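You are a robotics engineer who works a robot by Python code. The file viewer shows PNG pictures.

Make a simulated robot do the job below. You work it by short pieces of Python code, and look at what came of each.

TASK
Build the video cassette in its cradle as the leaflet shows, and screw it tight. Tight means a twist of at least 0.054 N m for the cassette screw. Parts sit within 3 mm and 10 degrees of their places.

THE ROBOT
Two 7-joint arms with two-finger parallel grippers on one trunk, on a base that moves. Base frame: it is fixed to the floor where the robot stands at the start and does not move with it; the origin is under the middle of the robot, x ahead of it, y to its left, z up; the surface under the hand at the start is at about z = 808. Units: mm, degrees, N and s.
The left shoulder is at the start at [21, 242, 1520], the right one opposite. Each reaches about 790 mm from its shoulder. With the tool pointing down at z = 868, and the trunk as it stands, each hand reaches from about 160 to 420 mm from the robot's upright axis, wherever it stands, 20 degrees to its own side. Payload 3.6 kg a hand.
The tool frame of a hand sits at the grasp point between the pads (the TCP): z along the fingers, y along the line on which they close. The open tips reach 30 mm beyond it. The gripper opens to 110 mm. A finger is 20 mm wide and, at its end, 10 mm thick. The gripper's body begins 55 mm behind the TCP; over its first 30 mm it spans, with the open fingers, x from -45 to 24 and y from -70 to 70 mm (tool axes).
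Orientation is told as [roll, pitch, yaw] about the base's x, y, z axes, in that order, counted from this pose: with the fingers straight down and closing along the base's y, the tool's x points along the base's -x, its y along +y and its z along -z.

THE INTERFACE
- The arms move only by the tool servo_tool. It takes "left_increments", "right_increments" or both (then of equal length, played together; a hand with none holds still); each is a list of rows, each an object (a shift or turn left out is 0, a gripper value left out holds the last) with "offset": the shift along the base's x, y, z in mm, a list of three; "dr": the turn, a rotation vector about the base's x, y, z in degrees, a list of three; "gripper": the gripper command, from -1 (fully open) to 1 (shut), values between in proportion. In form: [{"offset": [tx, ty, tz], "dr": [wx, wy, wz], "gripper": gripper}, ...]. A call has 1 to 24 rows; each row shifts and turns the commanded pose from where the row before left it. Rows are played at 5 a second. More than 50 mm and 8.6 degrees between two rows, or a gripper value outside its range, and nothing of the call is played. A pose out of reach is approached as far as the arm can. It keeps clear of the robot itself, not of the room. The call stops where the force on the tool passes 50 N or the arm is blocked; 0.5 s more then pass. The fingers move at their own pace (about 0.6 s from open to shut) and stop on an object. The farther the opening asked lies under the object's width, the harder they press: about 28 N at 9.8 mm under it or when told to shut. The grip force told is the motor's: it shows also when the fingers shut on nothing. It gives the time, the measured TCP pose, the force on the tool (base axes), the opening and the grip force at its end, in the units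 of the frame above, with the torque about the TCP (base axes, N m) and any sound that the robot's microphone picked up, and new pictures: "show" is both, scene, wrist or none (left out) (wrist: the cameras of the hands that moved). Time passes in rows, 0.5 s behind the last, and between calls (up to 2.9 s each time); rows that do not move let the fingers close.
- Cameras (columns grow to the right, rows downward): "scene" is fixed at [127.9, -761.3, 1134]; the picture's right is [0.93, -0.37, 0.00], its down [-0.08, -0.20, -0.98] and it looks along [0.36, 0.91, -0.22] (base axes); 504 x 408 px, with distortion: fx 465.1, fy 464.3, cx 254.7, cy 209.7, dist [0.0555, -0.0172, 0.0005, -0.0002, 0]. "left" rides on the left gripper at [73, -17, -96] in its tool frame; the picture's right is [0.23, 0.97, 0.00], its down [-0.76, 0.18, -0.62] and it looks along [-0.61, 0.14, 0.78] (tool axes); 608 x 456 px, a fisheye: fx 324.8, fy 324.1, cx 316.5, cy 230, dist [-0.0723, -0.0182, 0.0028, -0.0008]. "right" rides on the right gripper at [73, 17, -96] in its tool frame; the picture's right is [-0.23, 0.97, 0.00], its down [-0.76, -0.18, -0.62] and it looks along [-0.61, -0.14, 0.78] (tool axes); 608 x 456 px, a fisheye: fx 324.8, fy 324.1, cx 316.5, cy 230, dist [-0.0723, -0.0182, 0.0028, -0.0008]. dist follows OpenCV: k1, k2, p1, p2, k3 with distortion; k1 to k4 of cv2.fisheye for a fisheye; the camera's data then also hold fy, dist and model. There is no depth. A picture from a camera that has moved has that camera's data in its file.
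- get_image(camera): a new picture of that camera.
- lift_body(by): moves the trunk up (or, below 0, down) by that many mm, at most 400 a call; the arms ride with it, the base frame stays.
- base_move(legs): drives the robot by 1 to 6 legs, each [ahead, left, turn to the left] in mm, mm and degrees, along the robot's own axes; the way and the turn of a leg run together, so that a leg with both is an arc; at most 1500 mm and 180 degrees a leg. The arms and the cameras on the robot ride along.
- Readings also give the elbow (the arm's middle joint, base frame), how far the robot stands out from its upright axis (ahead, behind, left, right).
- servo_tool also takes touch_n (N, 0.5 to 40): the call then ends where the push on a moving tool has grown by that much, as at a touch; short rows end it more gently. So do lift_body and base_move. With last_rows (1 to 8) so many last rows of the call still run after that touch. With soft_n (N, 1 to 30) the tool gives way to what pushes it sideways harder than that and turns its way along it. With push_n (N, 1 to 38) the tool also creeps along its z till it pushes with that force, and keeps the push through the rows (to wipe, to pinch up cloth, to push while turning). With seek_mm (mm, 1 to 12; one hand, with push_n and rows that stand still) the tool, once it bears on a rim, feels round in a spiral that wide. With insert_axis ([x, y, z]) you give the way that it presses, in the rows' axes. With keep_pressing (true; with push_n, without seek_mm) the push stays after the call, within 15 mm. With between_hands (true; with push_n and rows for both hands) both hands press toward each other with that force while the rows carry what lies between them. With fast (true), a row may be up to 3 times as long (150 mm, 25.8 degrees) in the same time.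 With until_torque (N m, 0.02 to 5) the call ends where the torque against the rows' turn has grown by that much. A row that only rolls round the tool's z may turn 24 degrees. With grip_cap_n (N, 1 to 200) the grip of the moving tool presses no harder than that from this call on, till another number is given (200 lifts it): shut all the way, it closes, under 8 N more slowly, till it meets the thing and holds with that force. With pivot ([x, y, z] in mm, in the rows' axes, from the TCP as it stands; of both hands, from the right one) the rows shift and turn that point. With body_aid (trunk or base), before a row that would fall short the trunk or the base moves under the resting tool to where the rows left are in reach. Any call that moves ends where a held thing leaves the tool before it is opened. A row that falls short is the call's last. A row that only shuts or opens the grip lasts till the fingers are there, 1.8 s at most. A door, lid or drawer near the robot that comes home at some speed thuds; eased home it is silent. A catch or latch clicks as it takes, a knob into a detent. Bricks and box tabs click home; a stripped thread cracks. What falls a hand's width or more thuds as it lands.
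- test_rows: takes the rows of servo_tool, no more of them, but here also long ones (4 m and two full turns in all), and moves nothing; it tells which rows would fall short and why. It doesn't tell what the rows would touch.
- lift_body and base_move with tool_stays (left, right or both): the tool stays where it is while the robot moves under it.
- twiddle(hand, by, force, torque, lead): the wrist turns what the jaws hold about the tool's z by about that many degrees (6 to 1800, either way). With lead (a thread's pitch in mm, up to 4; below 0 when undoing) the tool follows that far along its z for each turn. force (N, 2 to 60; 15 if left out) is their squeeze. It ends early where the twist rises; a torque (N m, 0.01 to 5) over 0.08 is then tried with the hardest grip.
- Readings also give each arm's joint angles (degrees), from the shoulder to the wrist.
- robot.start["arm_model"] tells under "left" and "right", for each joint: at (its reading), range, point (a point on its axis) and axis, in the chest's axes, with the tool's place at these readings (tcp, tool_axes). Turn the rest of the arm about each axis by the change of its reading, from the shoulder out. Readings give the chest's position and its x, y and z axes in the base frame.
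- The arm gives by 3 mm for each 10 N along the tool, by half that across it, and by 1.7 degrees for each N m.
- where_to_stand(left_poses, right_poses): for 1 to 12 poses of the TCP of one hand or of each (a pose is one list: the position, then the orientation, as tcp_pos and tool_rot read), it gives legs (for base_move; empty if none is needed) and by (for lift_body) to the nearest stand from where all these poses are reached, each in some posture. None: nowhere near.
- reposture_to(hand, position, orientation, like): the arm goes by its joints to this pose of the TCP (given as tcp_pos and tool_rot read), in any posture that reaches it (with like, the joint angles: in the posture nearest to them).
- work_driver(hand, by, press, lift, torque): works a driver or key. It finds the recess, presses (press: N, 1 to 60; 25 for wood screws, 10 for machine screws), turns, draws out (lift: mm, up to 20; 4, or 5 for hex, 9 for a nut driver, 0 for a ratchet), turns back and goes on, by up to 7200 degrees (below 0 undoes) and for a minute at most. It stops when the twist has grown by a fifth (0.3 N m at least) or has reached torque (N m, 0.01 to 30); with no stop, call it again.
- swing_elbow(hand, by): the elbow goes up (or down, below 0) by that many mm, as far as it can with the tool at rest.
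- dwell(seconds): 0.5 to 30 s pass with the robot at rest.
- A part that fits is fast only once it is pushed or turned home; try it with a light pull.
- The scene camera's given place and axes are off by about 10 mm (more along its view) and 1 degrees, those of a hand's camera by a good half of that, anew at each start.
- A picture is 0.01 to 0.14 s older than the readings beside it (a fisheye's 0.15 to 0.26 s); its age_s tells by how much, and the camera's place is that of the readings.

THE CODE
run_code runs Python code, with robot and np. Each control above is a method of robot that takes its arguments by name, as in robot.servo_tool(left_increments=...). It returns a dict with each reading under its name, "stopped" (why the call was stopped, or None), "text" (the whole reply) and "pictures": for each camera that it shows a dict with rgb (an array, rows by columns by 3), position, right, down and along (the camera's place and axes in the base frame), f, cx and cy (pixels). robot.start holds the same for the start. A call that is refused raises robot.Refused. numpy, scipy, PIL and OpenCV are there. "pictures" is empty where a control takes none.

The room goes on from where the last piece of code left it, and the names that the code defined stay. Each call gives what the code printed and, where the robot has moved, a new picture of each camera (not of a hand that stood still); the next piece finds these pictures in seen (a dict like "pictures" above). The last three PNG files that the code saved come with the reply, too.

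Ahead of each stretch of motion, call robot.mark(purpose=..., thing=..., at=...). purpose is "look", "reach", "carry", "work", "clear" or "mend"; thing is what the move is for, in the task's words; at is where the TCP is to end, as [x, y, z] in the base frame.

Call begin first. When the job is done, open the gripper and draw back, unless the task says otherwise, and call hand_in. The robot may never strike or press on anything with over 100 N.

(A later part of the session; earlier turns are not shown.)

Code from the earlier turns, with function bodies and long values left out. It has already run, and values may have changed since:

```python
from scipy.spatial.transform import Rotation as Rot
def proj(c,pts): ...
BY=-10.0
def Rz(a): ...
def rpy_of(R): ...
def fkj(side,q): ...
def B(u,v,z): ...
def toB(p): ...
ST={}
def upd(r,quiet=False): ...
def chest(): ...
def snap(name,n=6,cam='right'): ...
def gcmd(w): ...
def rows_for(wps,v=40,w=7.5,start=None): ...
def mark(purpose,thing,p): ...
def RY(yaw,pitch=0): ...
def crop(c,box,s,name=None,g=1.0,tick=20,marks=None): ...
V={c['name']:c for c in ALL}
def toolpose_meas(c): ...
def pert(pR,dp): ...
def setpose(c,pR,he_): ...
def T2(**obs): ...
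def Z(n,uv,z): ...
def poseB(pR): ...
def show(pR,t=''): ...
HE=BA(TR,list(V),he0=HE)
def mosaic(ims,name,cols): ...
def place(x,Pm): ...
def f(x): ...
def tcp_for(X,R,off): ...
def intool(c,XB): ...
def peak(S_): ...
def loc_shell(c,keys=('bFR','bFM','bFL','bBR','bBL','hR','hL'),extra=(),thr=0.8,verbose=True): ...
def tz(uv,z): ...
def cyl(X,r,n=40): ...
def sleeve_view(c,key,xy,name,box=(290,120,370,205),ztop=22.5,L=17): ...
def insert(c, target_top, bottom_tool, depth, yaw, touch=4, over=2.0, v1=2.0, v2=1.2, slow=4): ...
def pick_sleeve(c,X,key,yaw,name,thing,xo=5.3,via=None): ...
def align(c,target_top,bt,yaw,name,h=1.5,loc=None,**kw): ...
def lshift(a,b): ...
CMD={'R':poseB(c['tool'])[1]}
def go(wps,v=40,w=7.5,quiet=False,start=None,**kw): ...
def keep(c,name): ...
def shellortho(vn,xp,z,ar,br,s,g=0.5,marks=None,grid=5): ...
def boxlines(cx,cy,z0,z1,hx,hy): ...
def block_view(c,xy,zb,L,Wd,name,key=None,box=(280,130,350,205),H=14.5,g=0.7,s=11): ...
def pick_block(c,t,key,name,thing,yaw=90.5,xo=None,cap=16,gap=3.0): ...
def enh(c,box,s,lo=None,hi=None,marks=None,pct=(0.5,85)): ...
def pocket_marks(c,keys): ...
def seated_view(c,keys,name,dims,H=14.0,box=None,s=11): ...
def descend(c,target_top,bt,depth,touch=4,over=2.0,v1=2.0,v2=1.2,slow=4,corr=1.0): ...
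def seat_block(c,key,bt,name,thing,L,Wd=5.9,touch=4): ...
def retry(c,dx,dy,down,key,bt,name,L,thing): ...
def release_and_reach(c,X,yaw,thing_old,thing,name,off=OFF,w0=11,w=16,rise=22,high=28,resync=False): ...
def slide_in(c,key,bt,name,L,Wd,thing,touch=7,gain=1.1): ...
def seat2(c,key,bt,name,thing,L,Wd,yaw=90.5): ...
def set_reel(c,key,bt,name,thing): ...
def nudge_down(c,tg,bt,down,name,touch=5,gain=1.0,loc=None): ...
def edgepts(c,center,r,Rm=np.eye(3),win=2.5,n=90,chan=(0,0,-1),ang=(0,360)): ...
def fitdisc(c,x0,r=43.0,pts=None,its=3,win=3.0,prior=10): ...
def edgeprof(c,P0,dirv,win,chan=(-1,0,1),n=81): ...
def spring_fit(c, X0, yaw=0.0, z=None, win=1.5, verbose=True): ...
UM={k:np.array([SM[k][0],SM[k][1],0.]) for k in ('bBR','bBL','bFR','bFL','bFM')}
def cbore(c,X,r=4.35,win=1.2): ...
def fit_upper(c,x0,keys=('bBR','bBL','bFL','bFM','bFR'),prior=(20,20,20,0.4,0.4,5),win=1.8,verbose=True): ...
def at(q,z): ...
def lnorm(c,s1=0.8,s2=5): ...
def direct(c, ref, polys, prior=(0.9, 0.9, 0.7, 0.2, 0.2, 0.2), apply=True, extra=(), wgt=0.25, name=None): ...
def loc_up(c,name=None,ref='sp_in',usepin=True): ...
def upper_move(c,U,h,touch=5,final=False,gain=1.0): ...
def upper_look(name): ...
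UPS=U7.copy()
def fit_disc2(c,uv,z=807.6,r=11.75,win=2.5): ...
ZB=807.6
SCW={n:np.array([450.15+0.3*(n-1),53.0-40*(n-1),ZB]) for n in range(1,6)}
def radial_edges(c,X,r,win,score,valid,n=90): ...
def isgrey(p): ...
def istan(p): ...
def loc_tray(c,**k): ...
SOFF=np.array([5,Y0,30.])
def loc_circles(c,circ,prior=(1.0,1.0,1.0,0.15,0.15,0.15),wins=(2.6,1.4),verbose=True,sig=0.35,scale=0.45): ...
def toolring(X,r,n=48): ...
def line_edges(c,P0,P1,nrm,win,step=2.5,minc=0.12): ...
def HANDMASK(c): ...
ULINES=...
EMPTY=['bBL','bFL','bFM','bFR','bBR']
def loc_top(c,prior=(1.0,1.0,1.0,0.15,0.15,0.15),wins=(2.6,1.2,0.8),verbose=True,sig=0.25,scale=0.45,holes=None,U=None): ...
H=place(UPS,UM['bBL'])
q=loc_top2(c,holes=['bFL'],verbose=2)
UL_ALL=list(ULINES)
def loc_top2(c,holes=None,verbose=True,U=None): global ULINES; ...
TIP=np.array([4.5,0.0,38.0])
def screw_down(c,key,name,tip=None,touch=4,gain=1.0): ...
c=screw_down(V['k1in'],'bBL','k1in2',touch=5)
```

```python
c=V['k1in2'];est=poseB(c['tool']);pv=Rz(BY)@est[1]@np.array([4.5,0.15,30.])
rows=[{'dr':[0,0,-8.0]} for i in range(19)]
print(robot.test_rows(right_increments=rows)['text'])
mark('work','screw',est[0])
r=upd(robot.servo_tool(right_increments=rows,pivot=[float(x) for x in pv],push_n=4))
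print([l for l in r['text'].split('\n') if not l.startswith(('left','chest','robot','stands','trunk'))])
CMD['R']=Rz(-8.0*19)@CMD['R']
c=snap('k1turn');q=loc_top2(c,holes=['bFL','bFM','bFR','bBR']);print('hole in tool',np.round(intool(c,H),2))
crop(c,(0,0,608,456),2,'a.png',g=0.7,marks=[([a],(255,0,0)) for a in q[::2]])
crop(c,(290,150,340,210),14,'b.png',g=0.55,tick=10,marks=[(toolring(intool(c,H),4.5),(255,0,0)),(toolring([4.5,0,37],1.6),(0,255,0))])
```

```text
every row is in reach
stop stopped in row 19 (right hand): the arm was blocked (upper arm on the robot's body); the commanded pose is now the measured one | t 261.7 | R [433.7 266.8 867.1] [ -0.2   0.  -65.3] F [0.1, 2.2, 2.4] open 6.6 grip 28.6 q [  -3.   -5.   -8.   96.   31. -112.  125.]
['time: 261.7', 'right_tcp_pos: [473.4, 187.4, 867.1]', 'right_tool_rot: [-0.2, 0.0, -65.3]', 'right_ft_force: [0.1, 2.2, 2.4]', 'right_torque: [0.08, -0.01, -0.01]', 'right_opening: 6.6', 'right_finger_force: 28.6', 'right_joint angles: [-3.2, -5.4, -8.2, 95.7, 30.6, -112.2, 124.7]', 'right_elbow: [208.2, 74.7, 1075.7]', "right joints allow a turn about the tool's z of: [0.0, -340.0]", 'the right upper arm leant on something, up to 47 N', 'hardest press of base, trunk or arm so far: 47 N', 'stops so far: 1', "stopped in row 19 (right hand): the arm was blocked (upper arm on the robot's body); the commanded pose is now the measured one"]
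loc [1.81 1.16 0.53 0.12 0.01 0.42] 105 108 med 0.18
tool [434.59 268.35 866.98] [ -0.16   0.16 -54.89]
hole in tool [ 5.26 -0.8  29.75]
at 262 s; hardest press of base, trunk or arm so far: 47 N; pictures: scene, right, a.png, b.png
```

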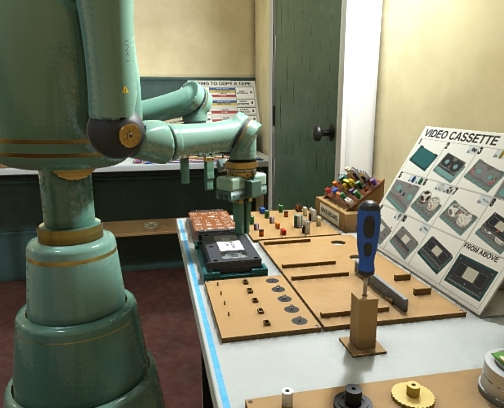

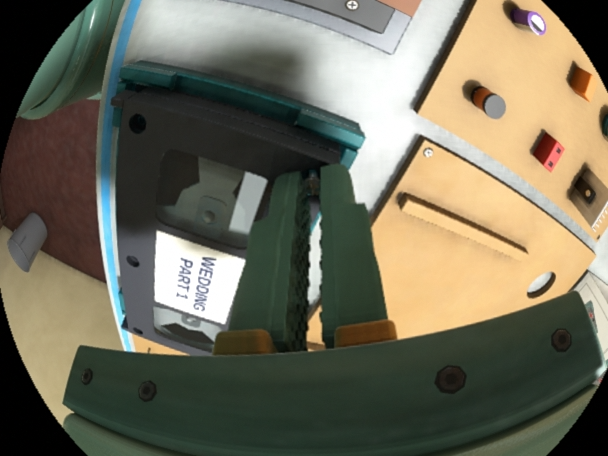

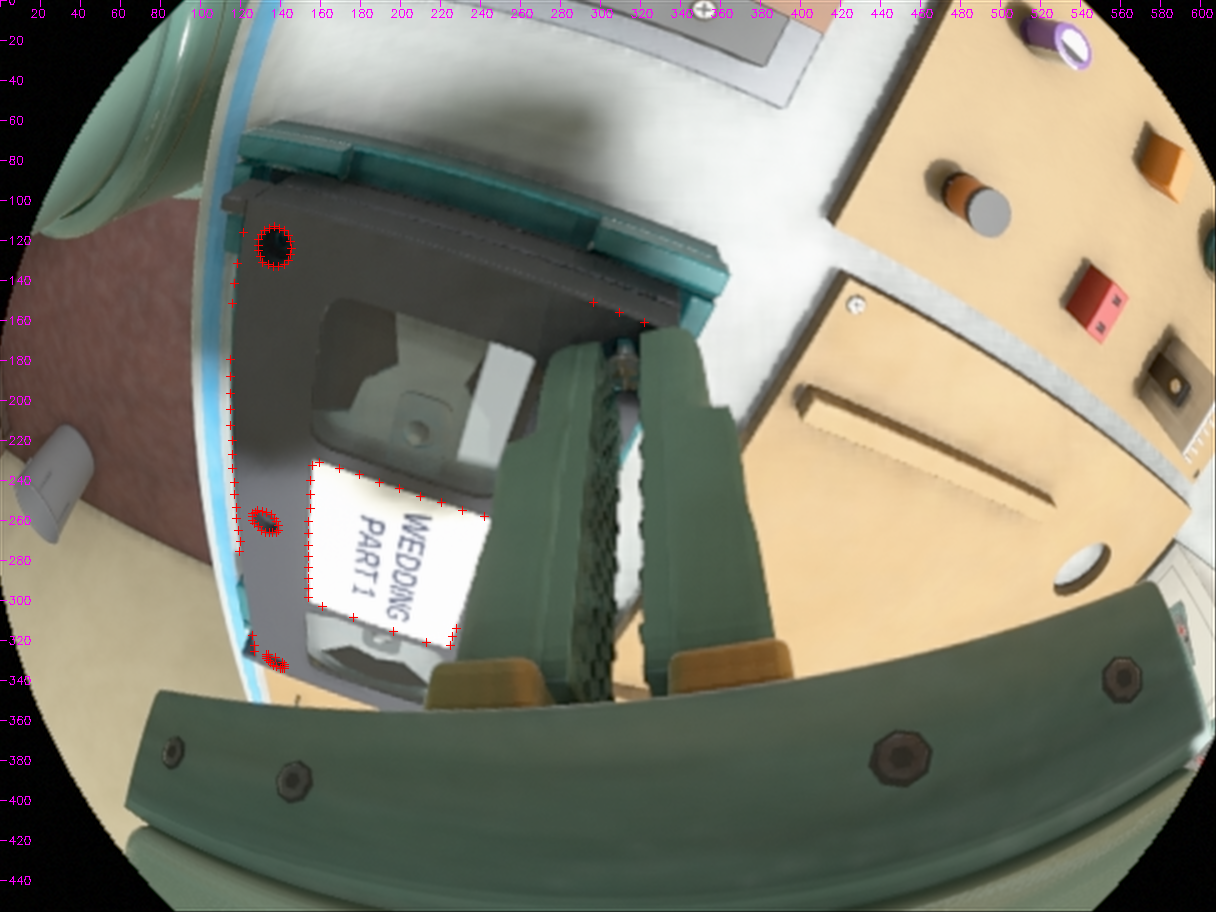

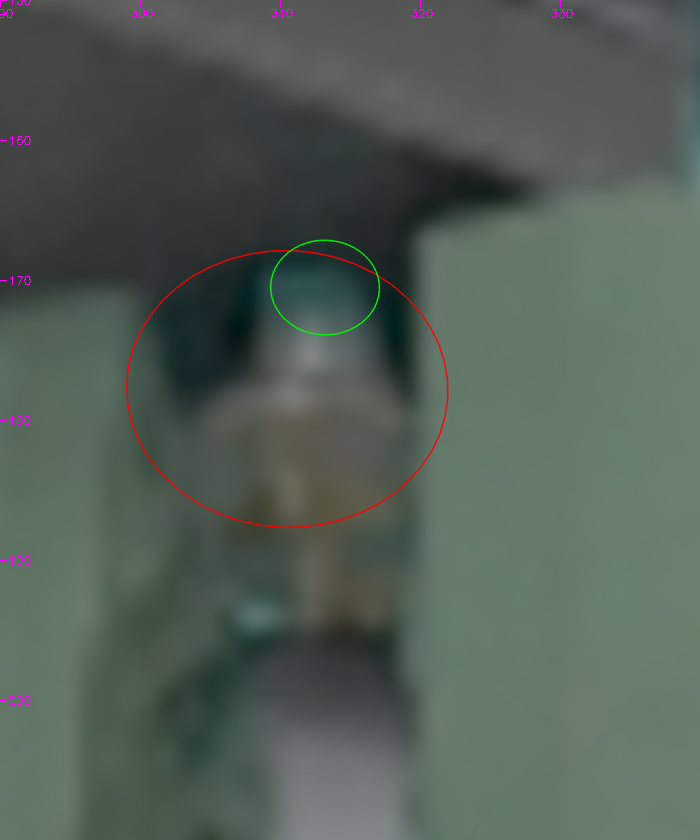

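```python
c=V['k1turn'];est=poseB(c['tool']);p=est[0];CMD['R']=poseB(toolpose_meas(c))[1]
print(robot.test_rows(right_increments=rows_for([dict(p=p+[0,0,14]),dict(p=p+[3,-30,20],R=RY(0)),dict(p=np.array([450,18,870]),R=RY(90.2))],v=400,w=90,start=(p,CMD['R'])))['text'])
mark('clear','screw',p+[0,0,14])
r=go([dict(p=p+[0,0,0.5],g=gcmd(15)),dict(n=1),dict(p=p+[0,0,5],v=5),dict(p=p+[0,0,15],R=RY(-47),v=10)],start=est)
print([l for l in r['text'].split('\n') if not l.startswith(('left','chest','robot','stands','trunk'))])
c=snap('k1done');q=loc_top2(c,holes=['bFL','bFM','bFR','bBR']);print('hole in tool',np.round(intool(c,H),2))
def wring(c,X,r,n=48):
    a=np.linspace(0,2*np.pi,n+1);return proj(c,np.c_[X[0]+r*np.cos(a),X[1]+r*np.sin(a),np.full(n+1,X[2])]@Rz(BY).T)
q0=proj(c,B(*H));crop(c,(q0[0]-25,q0[1]-25,q0[0]+25,q0[1]+35),14,'b.png',g=0.55,tick=10,marks=[(wring(c,H,4.5),(255,0,0)),(wring(c,H+[0,0,5.5],3.6),(0,255,0))])
s=snap('x',6,'scene');crop(s,(220,205,270,255),18,'a.png',g=0.7,tick=10)
```

```text
every row is in reach
stop stopped in row 1 (right hand): the arm was blocked (upper arm on the robot's body); the commanded pose is now the measured one | t 262.4 | R [434.5 265.2 866.8] [ -0.2  -0.1 -65.3] F [-0.5, 0.5, 0.3] open 14.6 grip 0.2 q [  -3.   -5.   -8.   96.   31. -112.  124.]
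['time: 262.4', 'right_tcp_pos: [473.9, 185.7, 866.8]', 'right_tool_rot: [-0.2, -0.1, -65.3]', 'right_ft_force: [-0.5, 0.5, 0.3]', 'right_torque: [0.01, 0.0, 0.01]', 'right_opening: 14.6', 'right_finger_force: 0.2', 'right_joint angles: [-3.2, -5.4, -8.0, 95.8, 30.6, -112.3, 124.5]', 'right_elbow: [208.2, 74.7, 1075.7]', "right joints allow a turn about the tool's z of: [0.0, -340.0]", 'the right upper arm leant on something, up to 51 N', 'hardest press of base, trunk or arm so far: 50 N', 'stops so far: 2', "stopped in row 1 (right hand): the arm was blocked (upper arm on the robot's body); the commanded pose is now the measured one"]
loc [ 0.48  1.17  1.05  0.1  -0.02  0.02] 86 110 med 0.17
tool [433.78 266.09 867.2 ] [ -0.04  -0.07 -55.23]
hole in tool [ 6.76  1.05 29.95]
at 262 s; hardest press of base, trunk or arm so far: 50 N; pictures: scene, right, b.png, a.png
```

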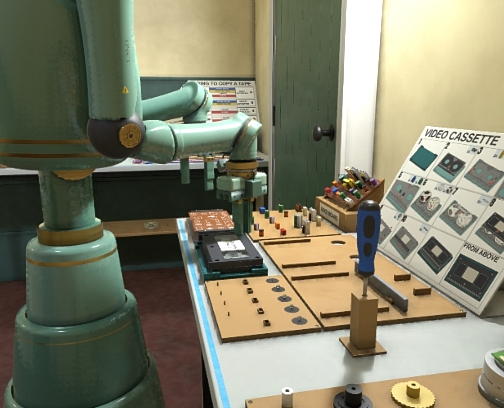

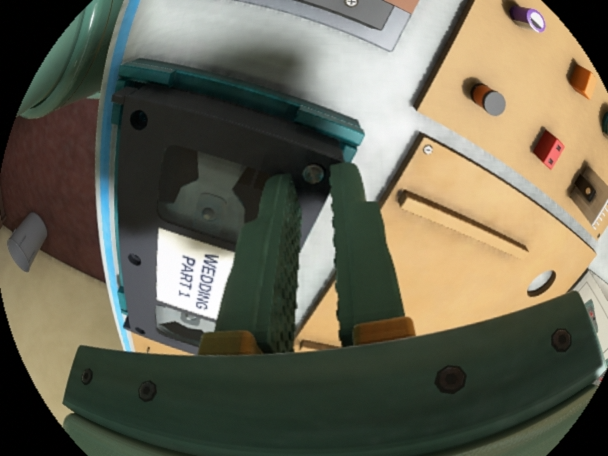

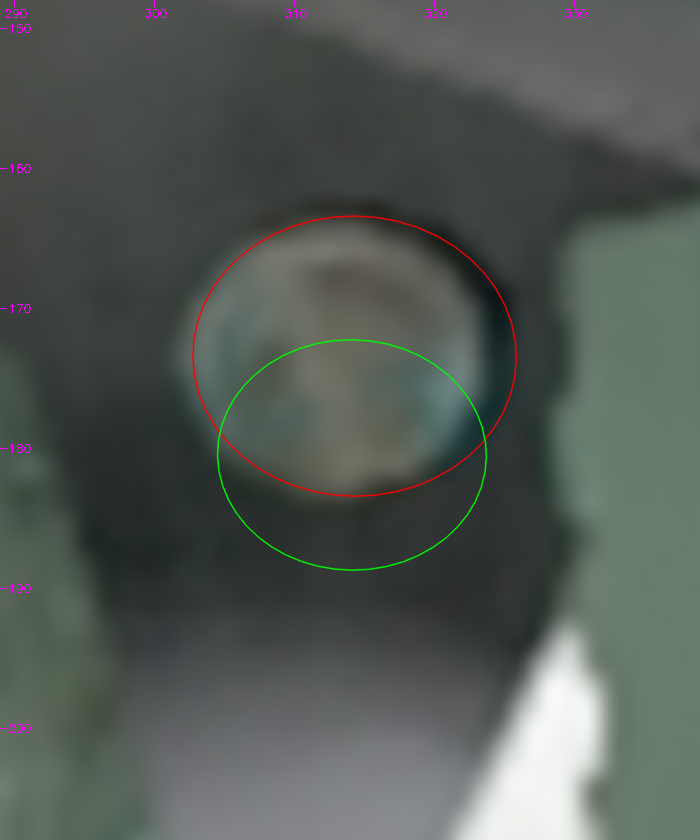

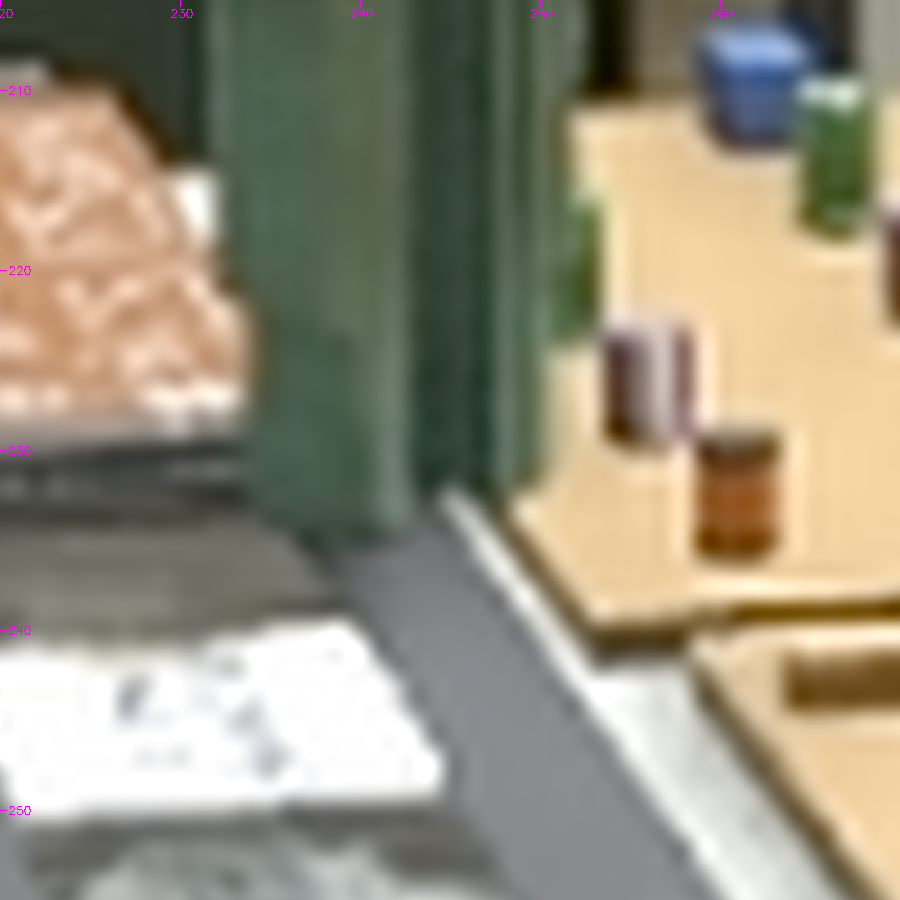

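```python
q=np.array(ST['right_joint angles']);cp,cR=chest()
def selfmotion(q,sgn,n=10,st=2.0):
    t0,R0,_,_=fkj('right',q);q=q.copy();prev=None;out=[]
    for i in range(n):
        t,R,ps,ax=fkj('right',q);out.append((np.round(q,1),np.round(ps[3],1),round(float((cp+cR@ps[3])[2]),1)))
        J=np.vstack([np.cross(ax,t-ps).T/300,ax.T]);nv=np.linalg.svd(J)[2][-1]
        nv=nv*np.sign(nv[1])*sgn if prev is None else nv*np.sign(nv@prev);prev=nv;q=q+nv*st*2
        for k in range(3):
            t,R,ps,ax=fkj('right',q);J=np.vstack([np.cross(ax,t-ps).T/300,ax.T]);q=q+np.degrees(np.linalg.pinv(J)@np.r_[(t0-t)/300,Rot.from_matrix(R0@R.T).as_rotvec()])
    return out
for sgn in (1,-1):
    print(sgn)
    for o in selfmotion(q,sgn,12): print(*o)
```

```text
1
[  -3.2   -5.4   -8.    95.8   30.6 -112.3  124.5] [  31.1 -208.3 -311.1] 1078.2
[  -2.9   -3.5   -9.9   95.8   32.5 -112.6  126.7] [  32.5 -217.7 -311.9] 1077.4
[  -2.5   -1.6  -11.8   95.8   34.5 -112.8  128.9] [  34.3 -227.2 -312.4] 1076.8
[  -2.1    0.4  -13.7   95.8   36.4 -112.8  131.1] [  36.5 -236.8 -312.5] 1076.6
[  -1.6    2.3  -15.7   95.8   38.2 -112.8  133.2] [  39.  -246.3 -312.4] 1076.7
[  -1.     4.2  -17.7   95.8   40.1 -112.7  135.3] [  41.9 -255.9 -311.9] 1077.1
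[  -0.3    6.2  -19.7   95.8   41.9 -112.5  137.4] [  45.1 -265.4 -311.1] 1077.8
[   0.4    8.1  -21.9   95.8   43.6 -112.1  139.4] [  48.7 -274.9 -309.9] 1078.9
[   1.2   10.   -24.    95.8   45.3 -111.7  141.4] [  52.7 -284.2 -308.3] 1080.3
[   2.1   11.9  -26.2   95.8   47.  -111.1  143.3] [  57.1 -293.4 -306.4] 1082.1
[   3.1   13.7  -28.5   95.8   48.5 -110.5  145.2] [  61.7 -302.3 -304.2] 1084.3
[   4.2   15.6  -30.8   95.8   50.  -109.7  147. ] [  66.7 -311.1 -301.6] 1086.7
-1
[  -3.2   -5.4   -8.    95.8   30.6 -112.3  124.5] [  31.1 -208.3 -311.1] 1078.2
[  -3.4   -7.3   -6.2   95.8   28.6 -111.9  122.3] [  30. -199. -310.] 1079.4
[  -3.6   -9.2   -4.3   95.8   26.7 -111.5  120. ] [  29.2 -189.8 -308.6] 1080.8
[  -3.7  -11.    -2.5   95.8   24.7 -111.   117.8] [  28.8 -180.7 -306.9] 1082.4
[  -3.8  -12.9   -0.7   95.8   22.7 -110.4  115.6] [  28.6 -171.8 -305. ] 1084.3
[  -3.8  -14.7    1.1   95.8   20.7 -109.7  113.3] [  28.8 -163.  -302.9] 1086.5
[  -3.7  -16.5    2.9   95.8   18.7 -109.   111.1] [  29.2 -154.3 -300.5] 1088.8
[  -3.6  -18.3    4.7   95.8   16.7 -108.2  108.8] [  30.  -145.9 -297.9] 1091.4
[  -3.4  -20.1    6.5   95.8   14.8 -107.3  106.6] [  31.  -137.6 -295.1] 1094.2
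[  -3.2  -21.8    8.3   95.8   12.8 -106.4  104.4] [  32.3 -129.6 -292. ] 1097.2
[  -2.9  -23.6   10.1   95.8   10.9 -105.4  102.2] [  33.8 -121.7 -288.8] 1100.4
[  -2.5  -25.3   11.9   95.8    8.9 -104.4  100. ] [  35.6 -114.  -285.4] 1103.7
at 262 s; hardest press of base, trunk or arm so far: 50 N; pictures: none, as the robot has not moved
```

```python
def brief(r): print([l for l in r['text'].split('\n') if not l.startswith(('left','chest','robot','stands','trunk'))])
mark('mend','right arm',poseB(V['k1done']['tool'])[0])
r=upd(robot.swing_elbow(hand='right',by=-5));brief(r)
```

```text
stop None | t 262.9 | R [434.5 265.2 866.8] [ -0.2  -0.1 -65.3] F [0.2, 0.5, 0.9] open 14.6 grip 0.0 q [  -3.   -5.   -8.   96.   30. -112.  124.]
['time: 262.9', 'right_tcp_pos: [473.9, 185.7, 866.8]', 'right_tool_rot: [-0.2, -0.1, -65.3]', 'right_ft_force: [0.2, 0.5, 0.9]', 'right_torque: [0.04, -0.03, -0.02]', 'right_opening: 14.6', 'right_finger_force: 0.0', 'right_joint angles: [-3.2, -5.4, -8.0, 95.8, 30.5, -112.2, 124.5]', 'right_elbow: [208.2, 74.7, 1075.7]', 'the right upper arm leant on something, up to 23 N', 'hardest press of base, trunk or arm so far: 50 N', 'stops so far: 2']
at 263 s; hardest press of base, trunk or arm so far: 50 N; pictures: scene
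```

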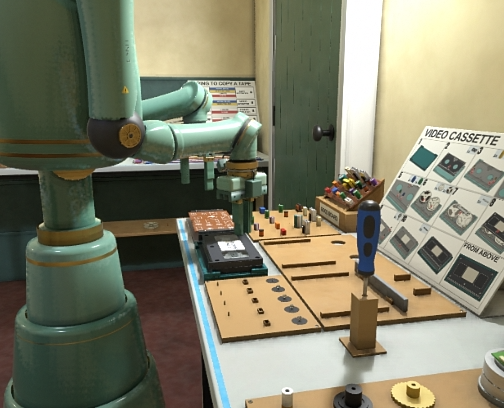

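```python
c=V['k1done'];est=poseB(c['tool']);p=est[0];CMD['R']=poseB(toolpose_meas(c))[1];y0=rpy_of(CMD['R'])[2];print(y0)
def about(dy,dz): return np.r_[(H+Rz(dy)@(p-H))[:2],p[2]+dz]
w=[dict(p=about(8,2.5),R=Rz(8)@CMD['R'],w=8.3),dict(p=about(16,7),R=Rz(16)@CMD['R'],w=8.3),dict(p=about(24,13)+[0,-2,0],R=RY(y0+24),w=8.4),dict(p=about(32,17)+[1,-8,0],R=RY(y0+32),w=8.4)]
mark('mend','right arm',w[-1]['p'])
r=go(w,start=est);brief(r)
c=snap('k1done2');q=loc_top2(c,holes=['bFL','bFM','bFR','bBR']);print('hole in tool',np.round(intool(c,H),2))
q0=proj(c,B(*H));crop(c,(q0[0]-25,q0[1]-25,q0[0]+25,q0[1]+35),14,'b.png',g=0.55,tick=10,marks=[(wring(c,H,4.5),(255,0,0)),(wring(c,H+[0,0,5.5],3.6),(0,255,0))])
s=snap('x',6,'scene');crop(s,(220,205,270,255),18,'a.png',g=0.7,tick=10)
```

```text
-55.25718329450991
stop None | t 264.3 | R [436.8 259.9 883.7] [ -0.2   0.2 -32.9] F [0.5, 0.2, 0.6] open 14.6 grip 0.1 q [  -2.    2.  -14.   99.   41. -118.  102.]
['time: 264.3', 'right_tcp_pos: [475.3, 180.1, 883.7]', 'right_tool_rot: [-0.2, 0.2, -32.9]', 'right_ft_force: [0.5, 0.2, 0.6]', 'right_torque: [-0.02, -0.04, -0.03]', 'right_opening: 14.6', 'right_finger_force: 0.1', 'right_joint angles: [-1.8, 2.2, -14.4, 99.2, 40.9, -117.6, 102.2]', 'right_elbow: [223.1, 34.7, 1076.3]', "right joints allow a turn about the tool's z of: [20.0, -310.0]", 'the right upper arm leant on something, up to 20 N', 'hardest press of base, trunk or arm so far: 50 N', 'stops so far: 2']
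loc [ 0.02  0.88  1.44  0.04 -0.08 -0.31] 212 144 med 0.15
tool [436.75 260.68 884.62] [ -0.12   0.07 -23.27]
hole in tool [ 9.96  8.33 47.37]
at 264 s; hardest press of base, trunk or arm so far: 50 N; pictures: scene, right, b.png, a.png
```

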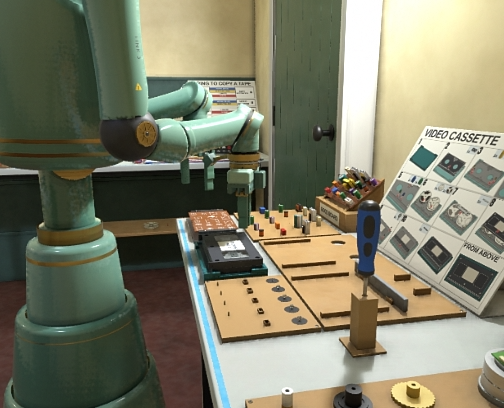

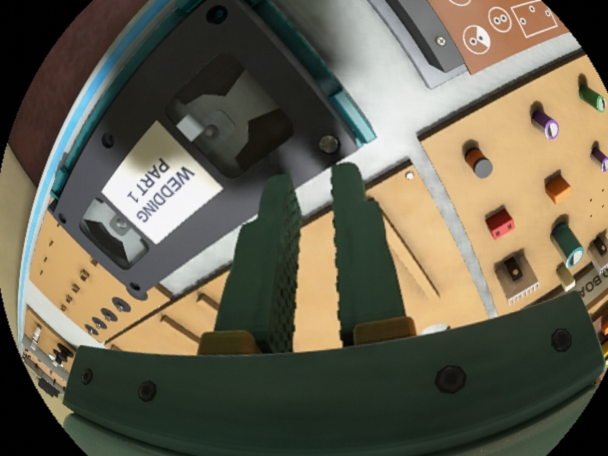

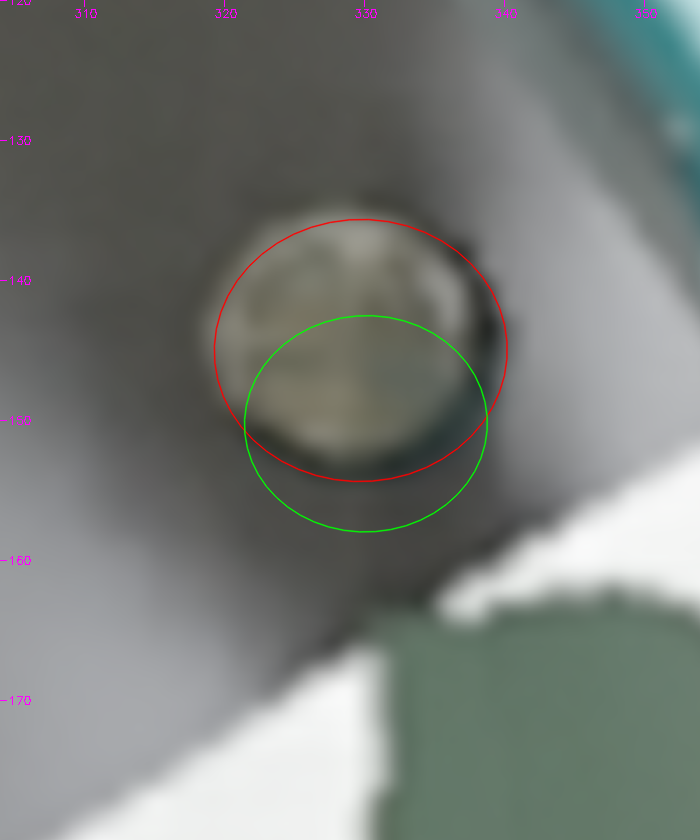

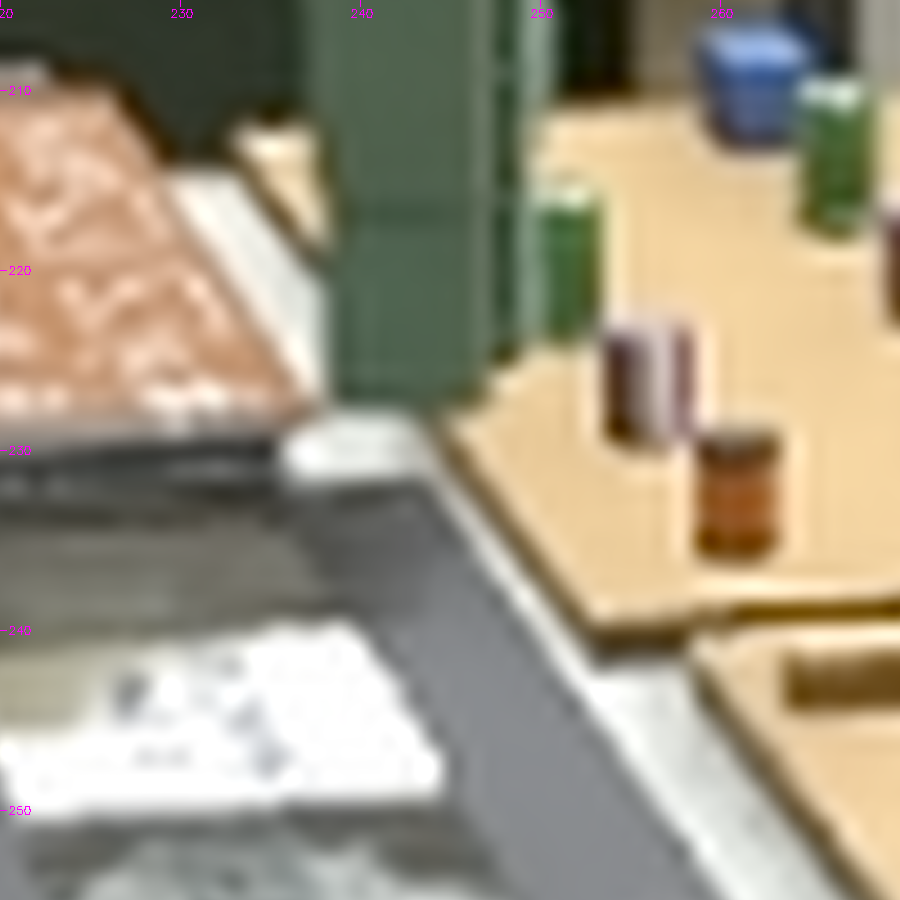

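```python
X,e=T2(k1done=(312.7,173.5),k1done2=(328.4,143.9));print(X-H,e)
for z in (-1,0,1,2,3,4,5): print(z,np.round(Z('k1done',(312.7,173.5),H[2]+z)-H,2),np.round(Z('k1done2',(328.4,143.9),H[2]+z)-H,2))
c=V['k1done2'];crop(c,(300,115,360,175),14,'b.png',g=0.8,tick=10)
s=snap('x',12,'scene');crop(s,(228,222,252,242),36,'a.png',g=0.6,tick=5)
```

```text
[-0.627 -0.262 -0.227] [array([-0.1, -0.2]), array([0. , 0.2])]
-1 [-0.39 -0.73 -1.  ] [-0.44 -0.37 -1.  ]
0 [-0.58 -0.21  0.  ] [-0.81 -0.15  0.  ]
1 [-0.78  0.31  1.  ] [-1.18  0.08  1.  ]
2 [-0.97  0.82  2.  ] [-1.55  0.31  2.  ]
3 [-1.16  1.34  3.  ] [-1.92  0.53  3.  ]
4 [-1.35  1.86  4.  ] [-2.29  0.76  4.  ]
5 [-1.55  2.37  5.  ] [-2.66  0.99  5.  ]
at 264 s; hardest press of base, trunk or arm so far: 50 N; pictures: b.png, a.png
```

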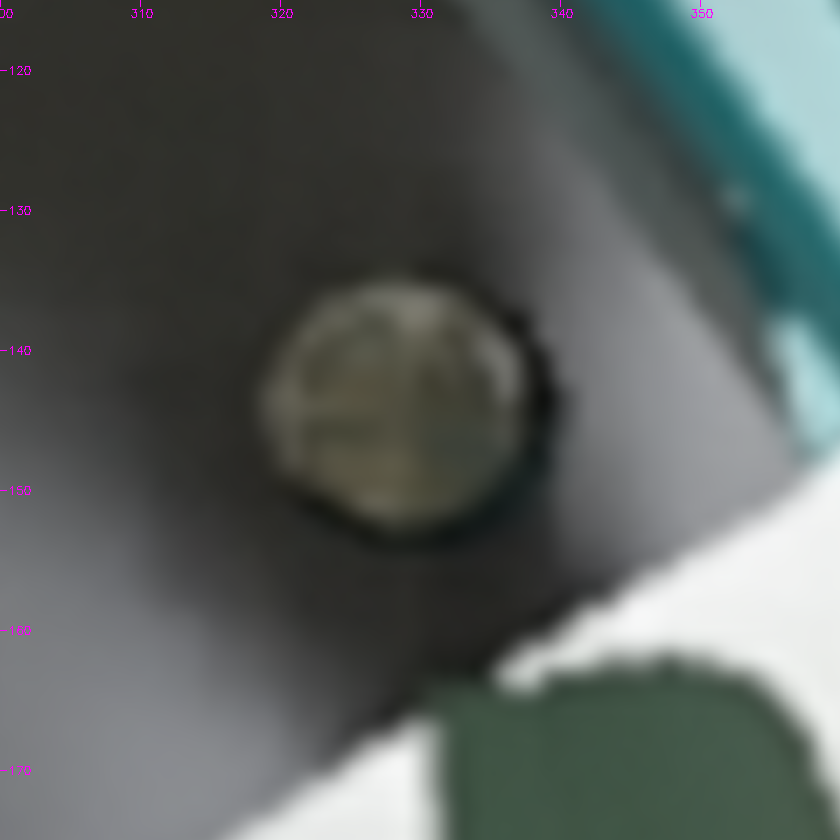

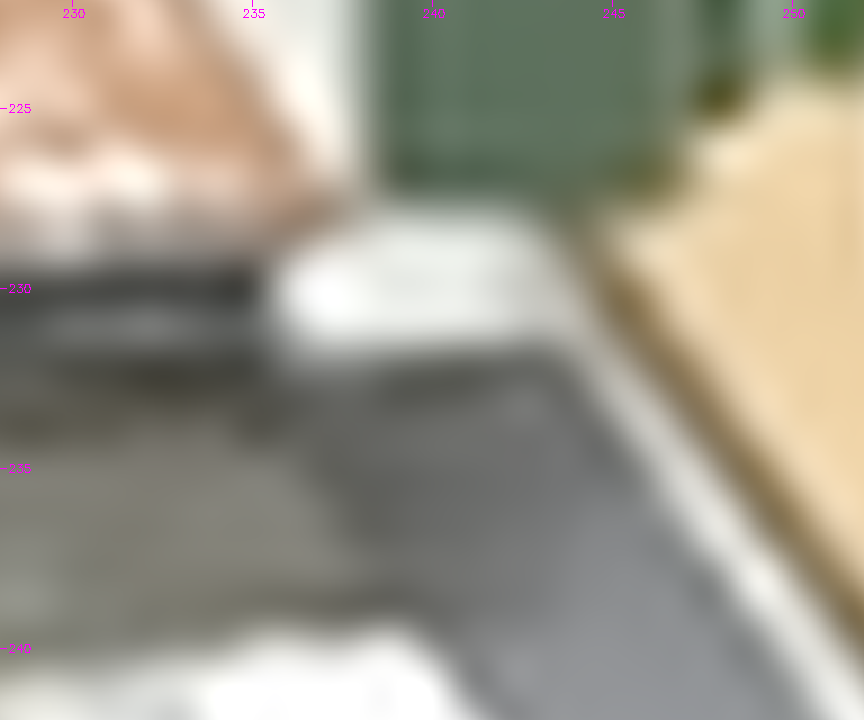

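```python
EMPTY=['bFL','bFM','bFR','bBR']
ZG=ZB+1.2
def to_screw(c,n,p=None):
    est=poseB(c['tool']);p=est[0] if p is None else p;R=RY(90.2)
    pt=tcp_for(np.r_[SCW[n][:2],ZG+6],RY(90.4),SOFF);mark('reach','screw',pt-[0,0,6])
    d=np.r_[(pt-p)[:2],0];L=np.linalg.norm(d);d/=L
    r=go([dict(p=at(pt-22*d,878),R=R,g=gcmd(15),v=38,w=8.2),dict(p=pt-4*d+[0,0,17],v=24),dict(p=pt+[0,0,4],v=14),dict(p=pt,v=2),dict(n=1)],start=(p,est[1]))
    c=snap('k%dpre'%n);q=loc_tray(c);print(pt,intool(c,SCW[n]),'elbow',toB(ST['right_elbow']));return c
def pick_screw(c,n,key):
    est=poseB(c['tool']);pg=tcp_for(np.r_[SCW[n][:2],ZG],est[1],SOFF);mark('reach','screw',pg)
    r=go([dict(p=pg+[0,0,3.5],v=4),dict(p=pg,v=1.8),dict(n=1),dict(g=1.0),dict(n=1)],start=est)
    c=snap('k%dgrip'%n);loc_tray(c);t=intool(c,SCW[n]);print('board hole in tool',np.round(t,2));return c,t
c=to_screw(V['k1done2'],2)
crop(c,(180,20,460,300),4,'a.png',g=0.8)
```

```text
stop None | t 268.3 | R [450.   18.4 845.5] [-0.1 -0.1 79.9] F [-0.7, -0.8, -0.3] open 14.6 grip 0.0 q [-16.  52. -22.  99.  61. -73. -21.]
loc [ 1.19 -0.37  0.64 -0.   -0.01  0.03] 214 med 0.12
tool [451.16  17.93 844.19] [-0.13 -0.13 89.95]
[450.165  17.998 844.8  ] [ 5.013  0.785 36.581] elbow [ 269.369 -153.05  1188.4  ]
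at 268 s; hardest press of base, trunk or arm so far: 50 N; pictures: scene, right, a.png
```

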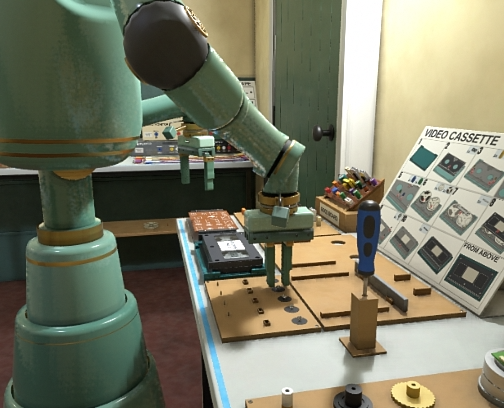

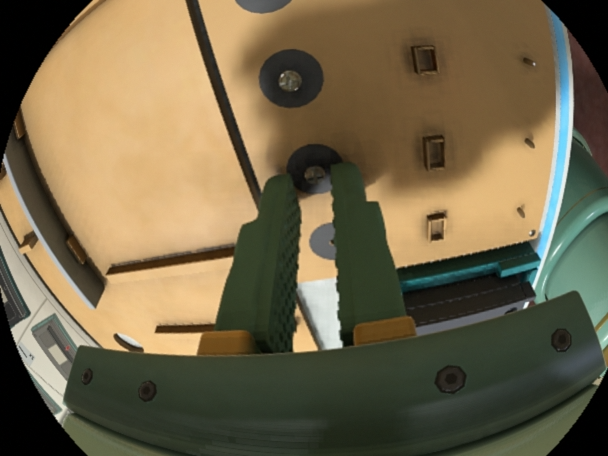

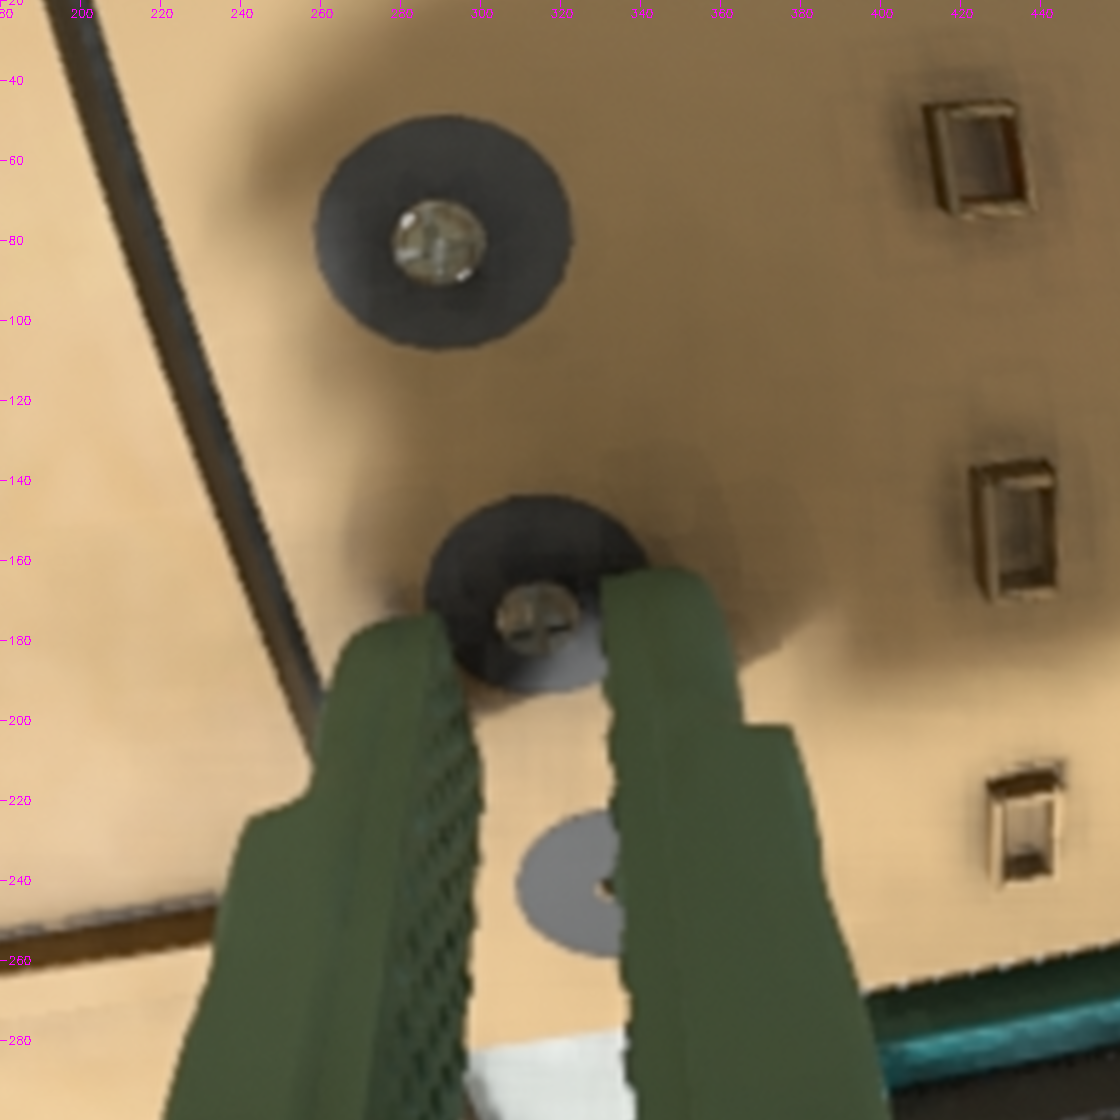

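```python
def simarm(wps,q=None,n=25,dz=0):
    q=np.array(ST['right_joint angles'] if q is None else q,float);cp,cR=chest();cp=cp+[0,0,dz];out=[]
    for p,R in wps:
        t0,R0,_,_=fkj('right',q);pt=cR.T@(B(*p)-cp);Rt=cR.T@Rz(BY)@R;rv=Rot.from_matrix(Rt@R0.T).as_rotvec()
        for i in range(1,n+1):
            pi=t0+(pt-t0)*i/n;Ri=Rot.from_rotvec(rv*i/n).as_matrix()@R0
            for k in range(2):
                t,Rr_,ps,ax_=fkj('right',q);J=np.vstack([np.cross(ax_,t-ps).T/300,ax_.T]);q=q+np.degrees(np.linalg.pinv(J)@np.r_[(pi-t)/300,Rot.from_matrix(Ri@Rr_.T).as_rotvec()])
        out.append(q.copy());print(np.round(p),'q',np.round(q),'elbow(chest)',np.round(fkj('right',q)[2][3]))
    return out
for k in ('bFL','bFM','bFR'): simarm([(place(UPS,UM[k])+[0,5,32],RY(90.2))])
c,t=pick_screw(V['k2pre'],2,'bFL')
crop(c,(285,145,345,215),11,'a.png',g=0.55,tick=10)
```

```text
[354. 276. 869.] q [  -2.   17.  -40.  104.   46. -110.   13.] elbow(chest) [  33. -314. -304.]
[356. 192. 869.] q [ -10.   30.  -35.  113.   48. -103.    8.] elbow(chest) [  -6. -382. -279.]
[356. 107. 869.] q [-20.  43. -28. 117.  49. -90.   1.] elbow(chest) [ -39. -442. -233.]
stop None | t 269.9 | R [448.3  16.7 837.8] [ 0.   0.  79.9] F [0.4, 0.3, 1.4] open 6.3 grip 27.8 q [-16.  51. -23.  97.  61. -72. -22.]
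loc [ 1.08  0.44  0.45  0.02 -0.01 -0.01] 164 med 0.12
tool [450.21  16.96 838.04] [-0.05 -0.06 89.95]
board hole in tool [ 3.99 -0.22 30.44]
at 270 s; hardest press of base, trunk or arm so far: 50 N; pictures: scene, right, a.png
```

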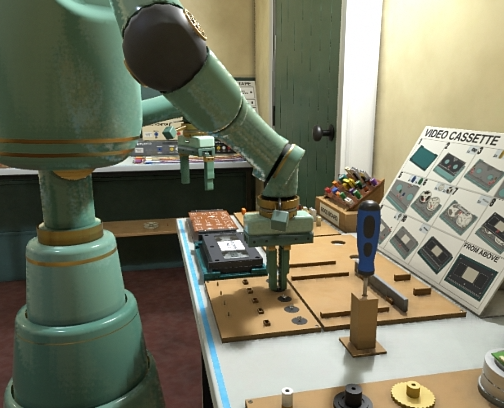

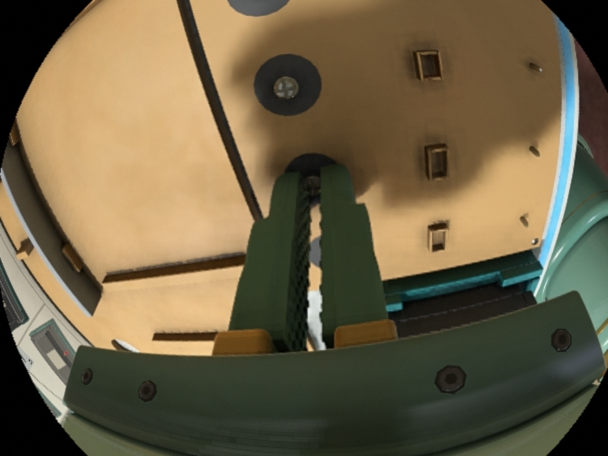

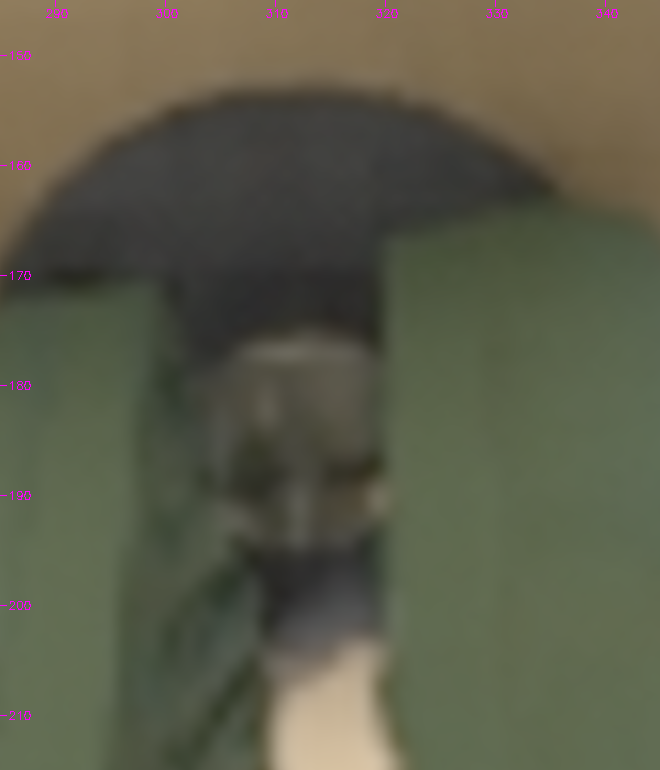

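```python
def carry_screw(c,t,key,name):
    est=poseB(c['tool']);p=est[0];tip=np.array([t[0],0.0,t[2]+7.55]);R=RY(90.2)
    H=place(UPS,UM[key]);ph=tcp_for(H+[0,0,2.0],RY(90.3),tip);mark('carry','screw',ph-[0,0,9])
    d=np.r_[(ph-p)[:2],0];d/=np.linalg.norm(d)
    r=go([dict(p=p+[0,0,3],v=3),dict(p=p+[0,0,10],v=7),dict(p=at(p+2*d,p[2]+24),v=15),dict(p=at(p+14*d,877),v=22),dict(p=at(p+38*d,885),v=28),dict(p=at(ph-25*d,886),R=R,v=38),dict(p=at(ph-6*d,884),v=22),dict(p=ph+[0,0,2],v=8),dict(p=ph,v=2),dict(n=1)],start=est)
    c=snap(name);q=loc_top2(c);h=intool(c,H);print('hole in tool',np.round(h,2),'tip',np.round(tip,2),'elbow',toB(ST['right_elbow']))
    crop(c,(0,0,608,456),2,'a.png',g=0.7,marks=[([a],(255,0,0)) for a in q[::2]])
    m=[(toolring(h,4.5),(255,0,0)),(toolring([tip[0],tip[1],tip[2]-1],1.7),(0,255,0))]
    mosaic([crop(c,(290,145,340,205),14,None,g=0.55,tick=10,marks=k) for k in (m,None)],'b.png',2);return c,tip
c,tip=carry_screw(V['k2grip'],t,'bFL','k2hov')
```

```text
stop None | t 273.0 | R [353.8 275.7 877. ] [ 0.   0.  79.9] F [0.4, 1.0, -0.2] open 6.3 grip 28.1 q [  -0.   19.  -43.  106.   49. -112.   17.]
loc [ 0.25  0.44  1.97 -0.04 -0.07  0.02] 103 23 med 0.09
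tool [353.72 276.03 878.87] [-0.11 -0.03 90.  ]
hole in tool [ 4.6  -0.04 41.75] tip [ 3.99  0.   37.99] elbow [ 248.502    5.028 1086.4  ]
at 273 s; hardest press of base, trunk or arm so far: 50 N; pictures: scene, right, a.png, b.png
```

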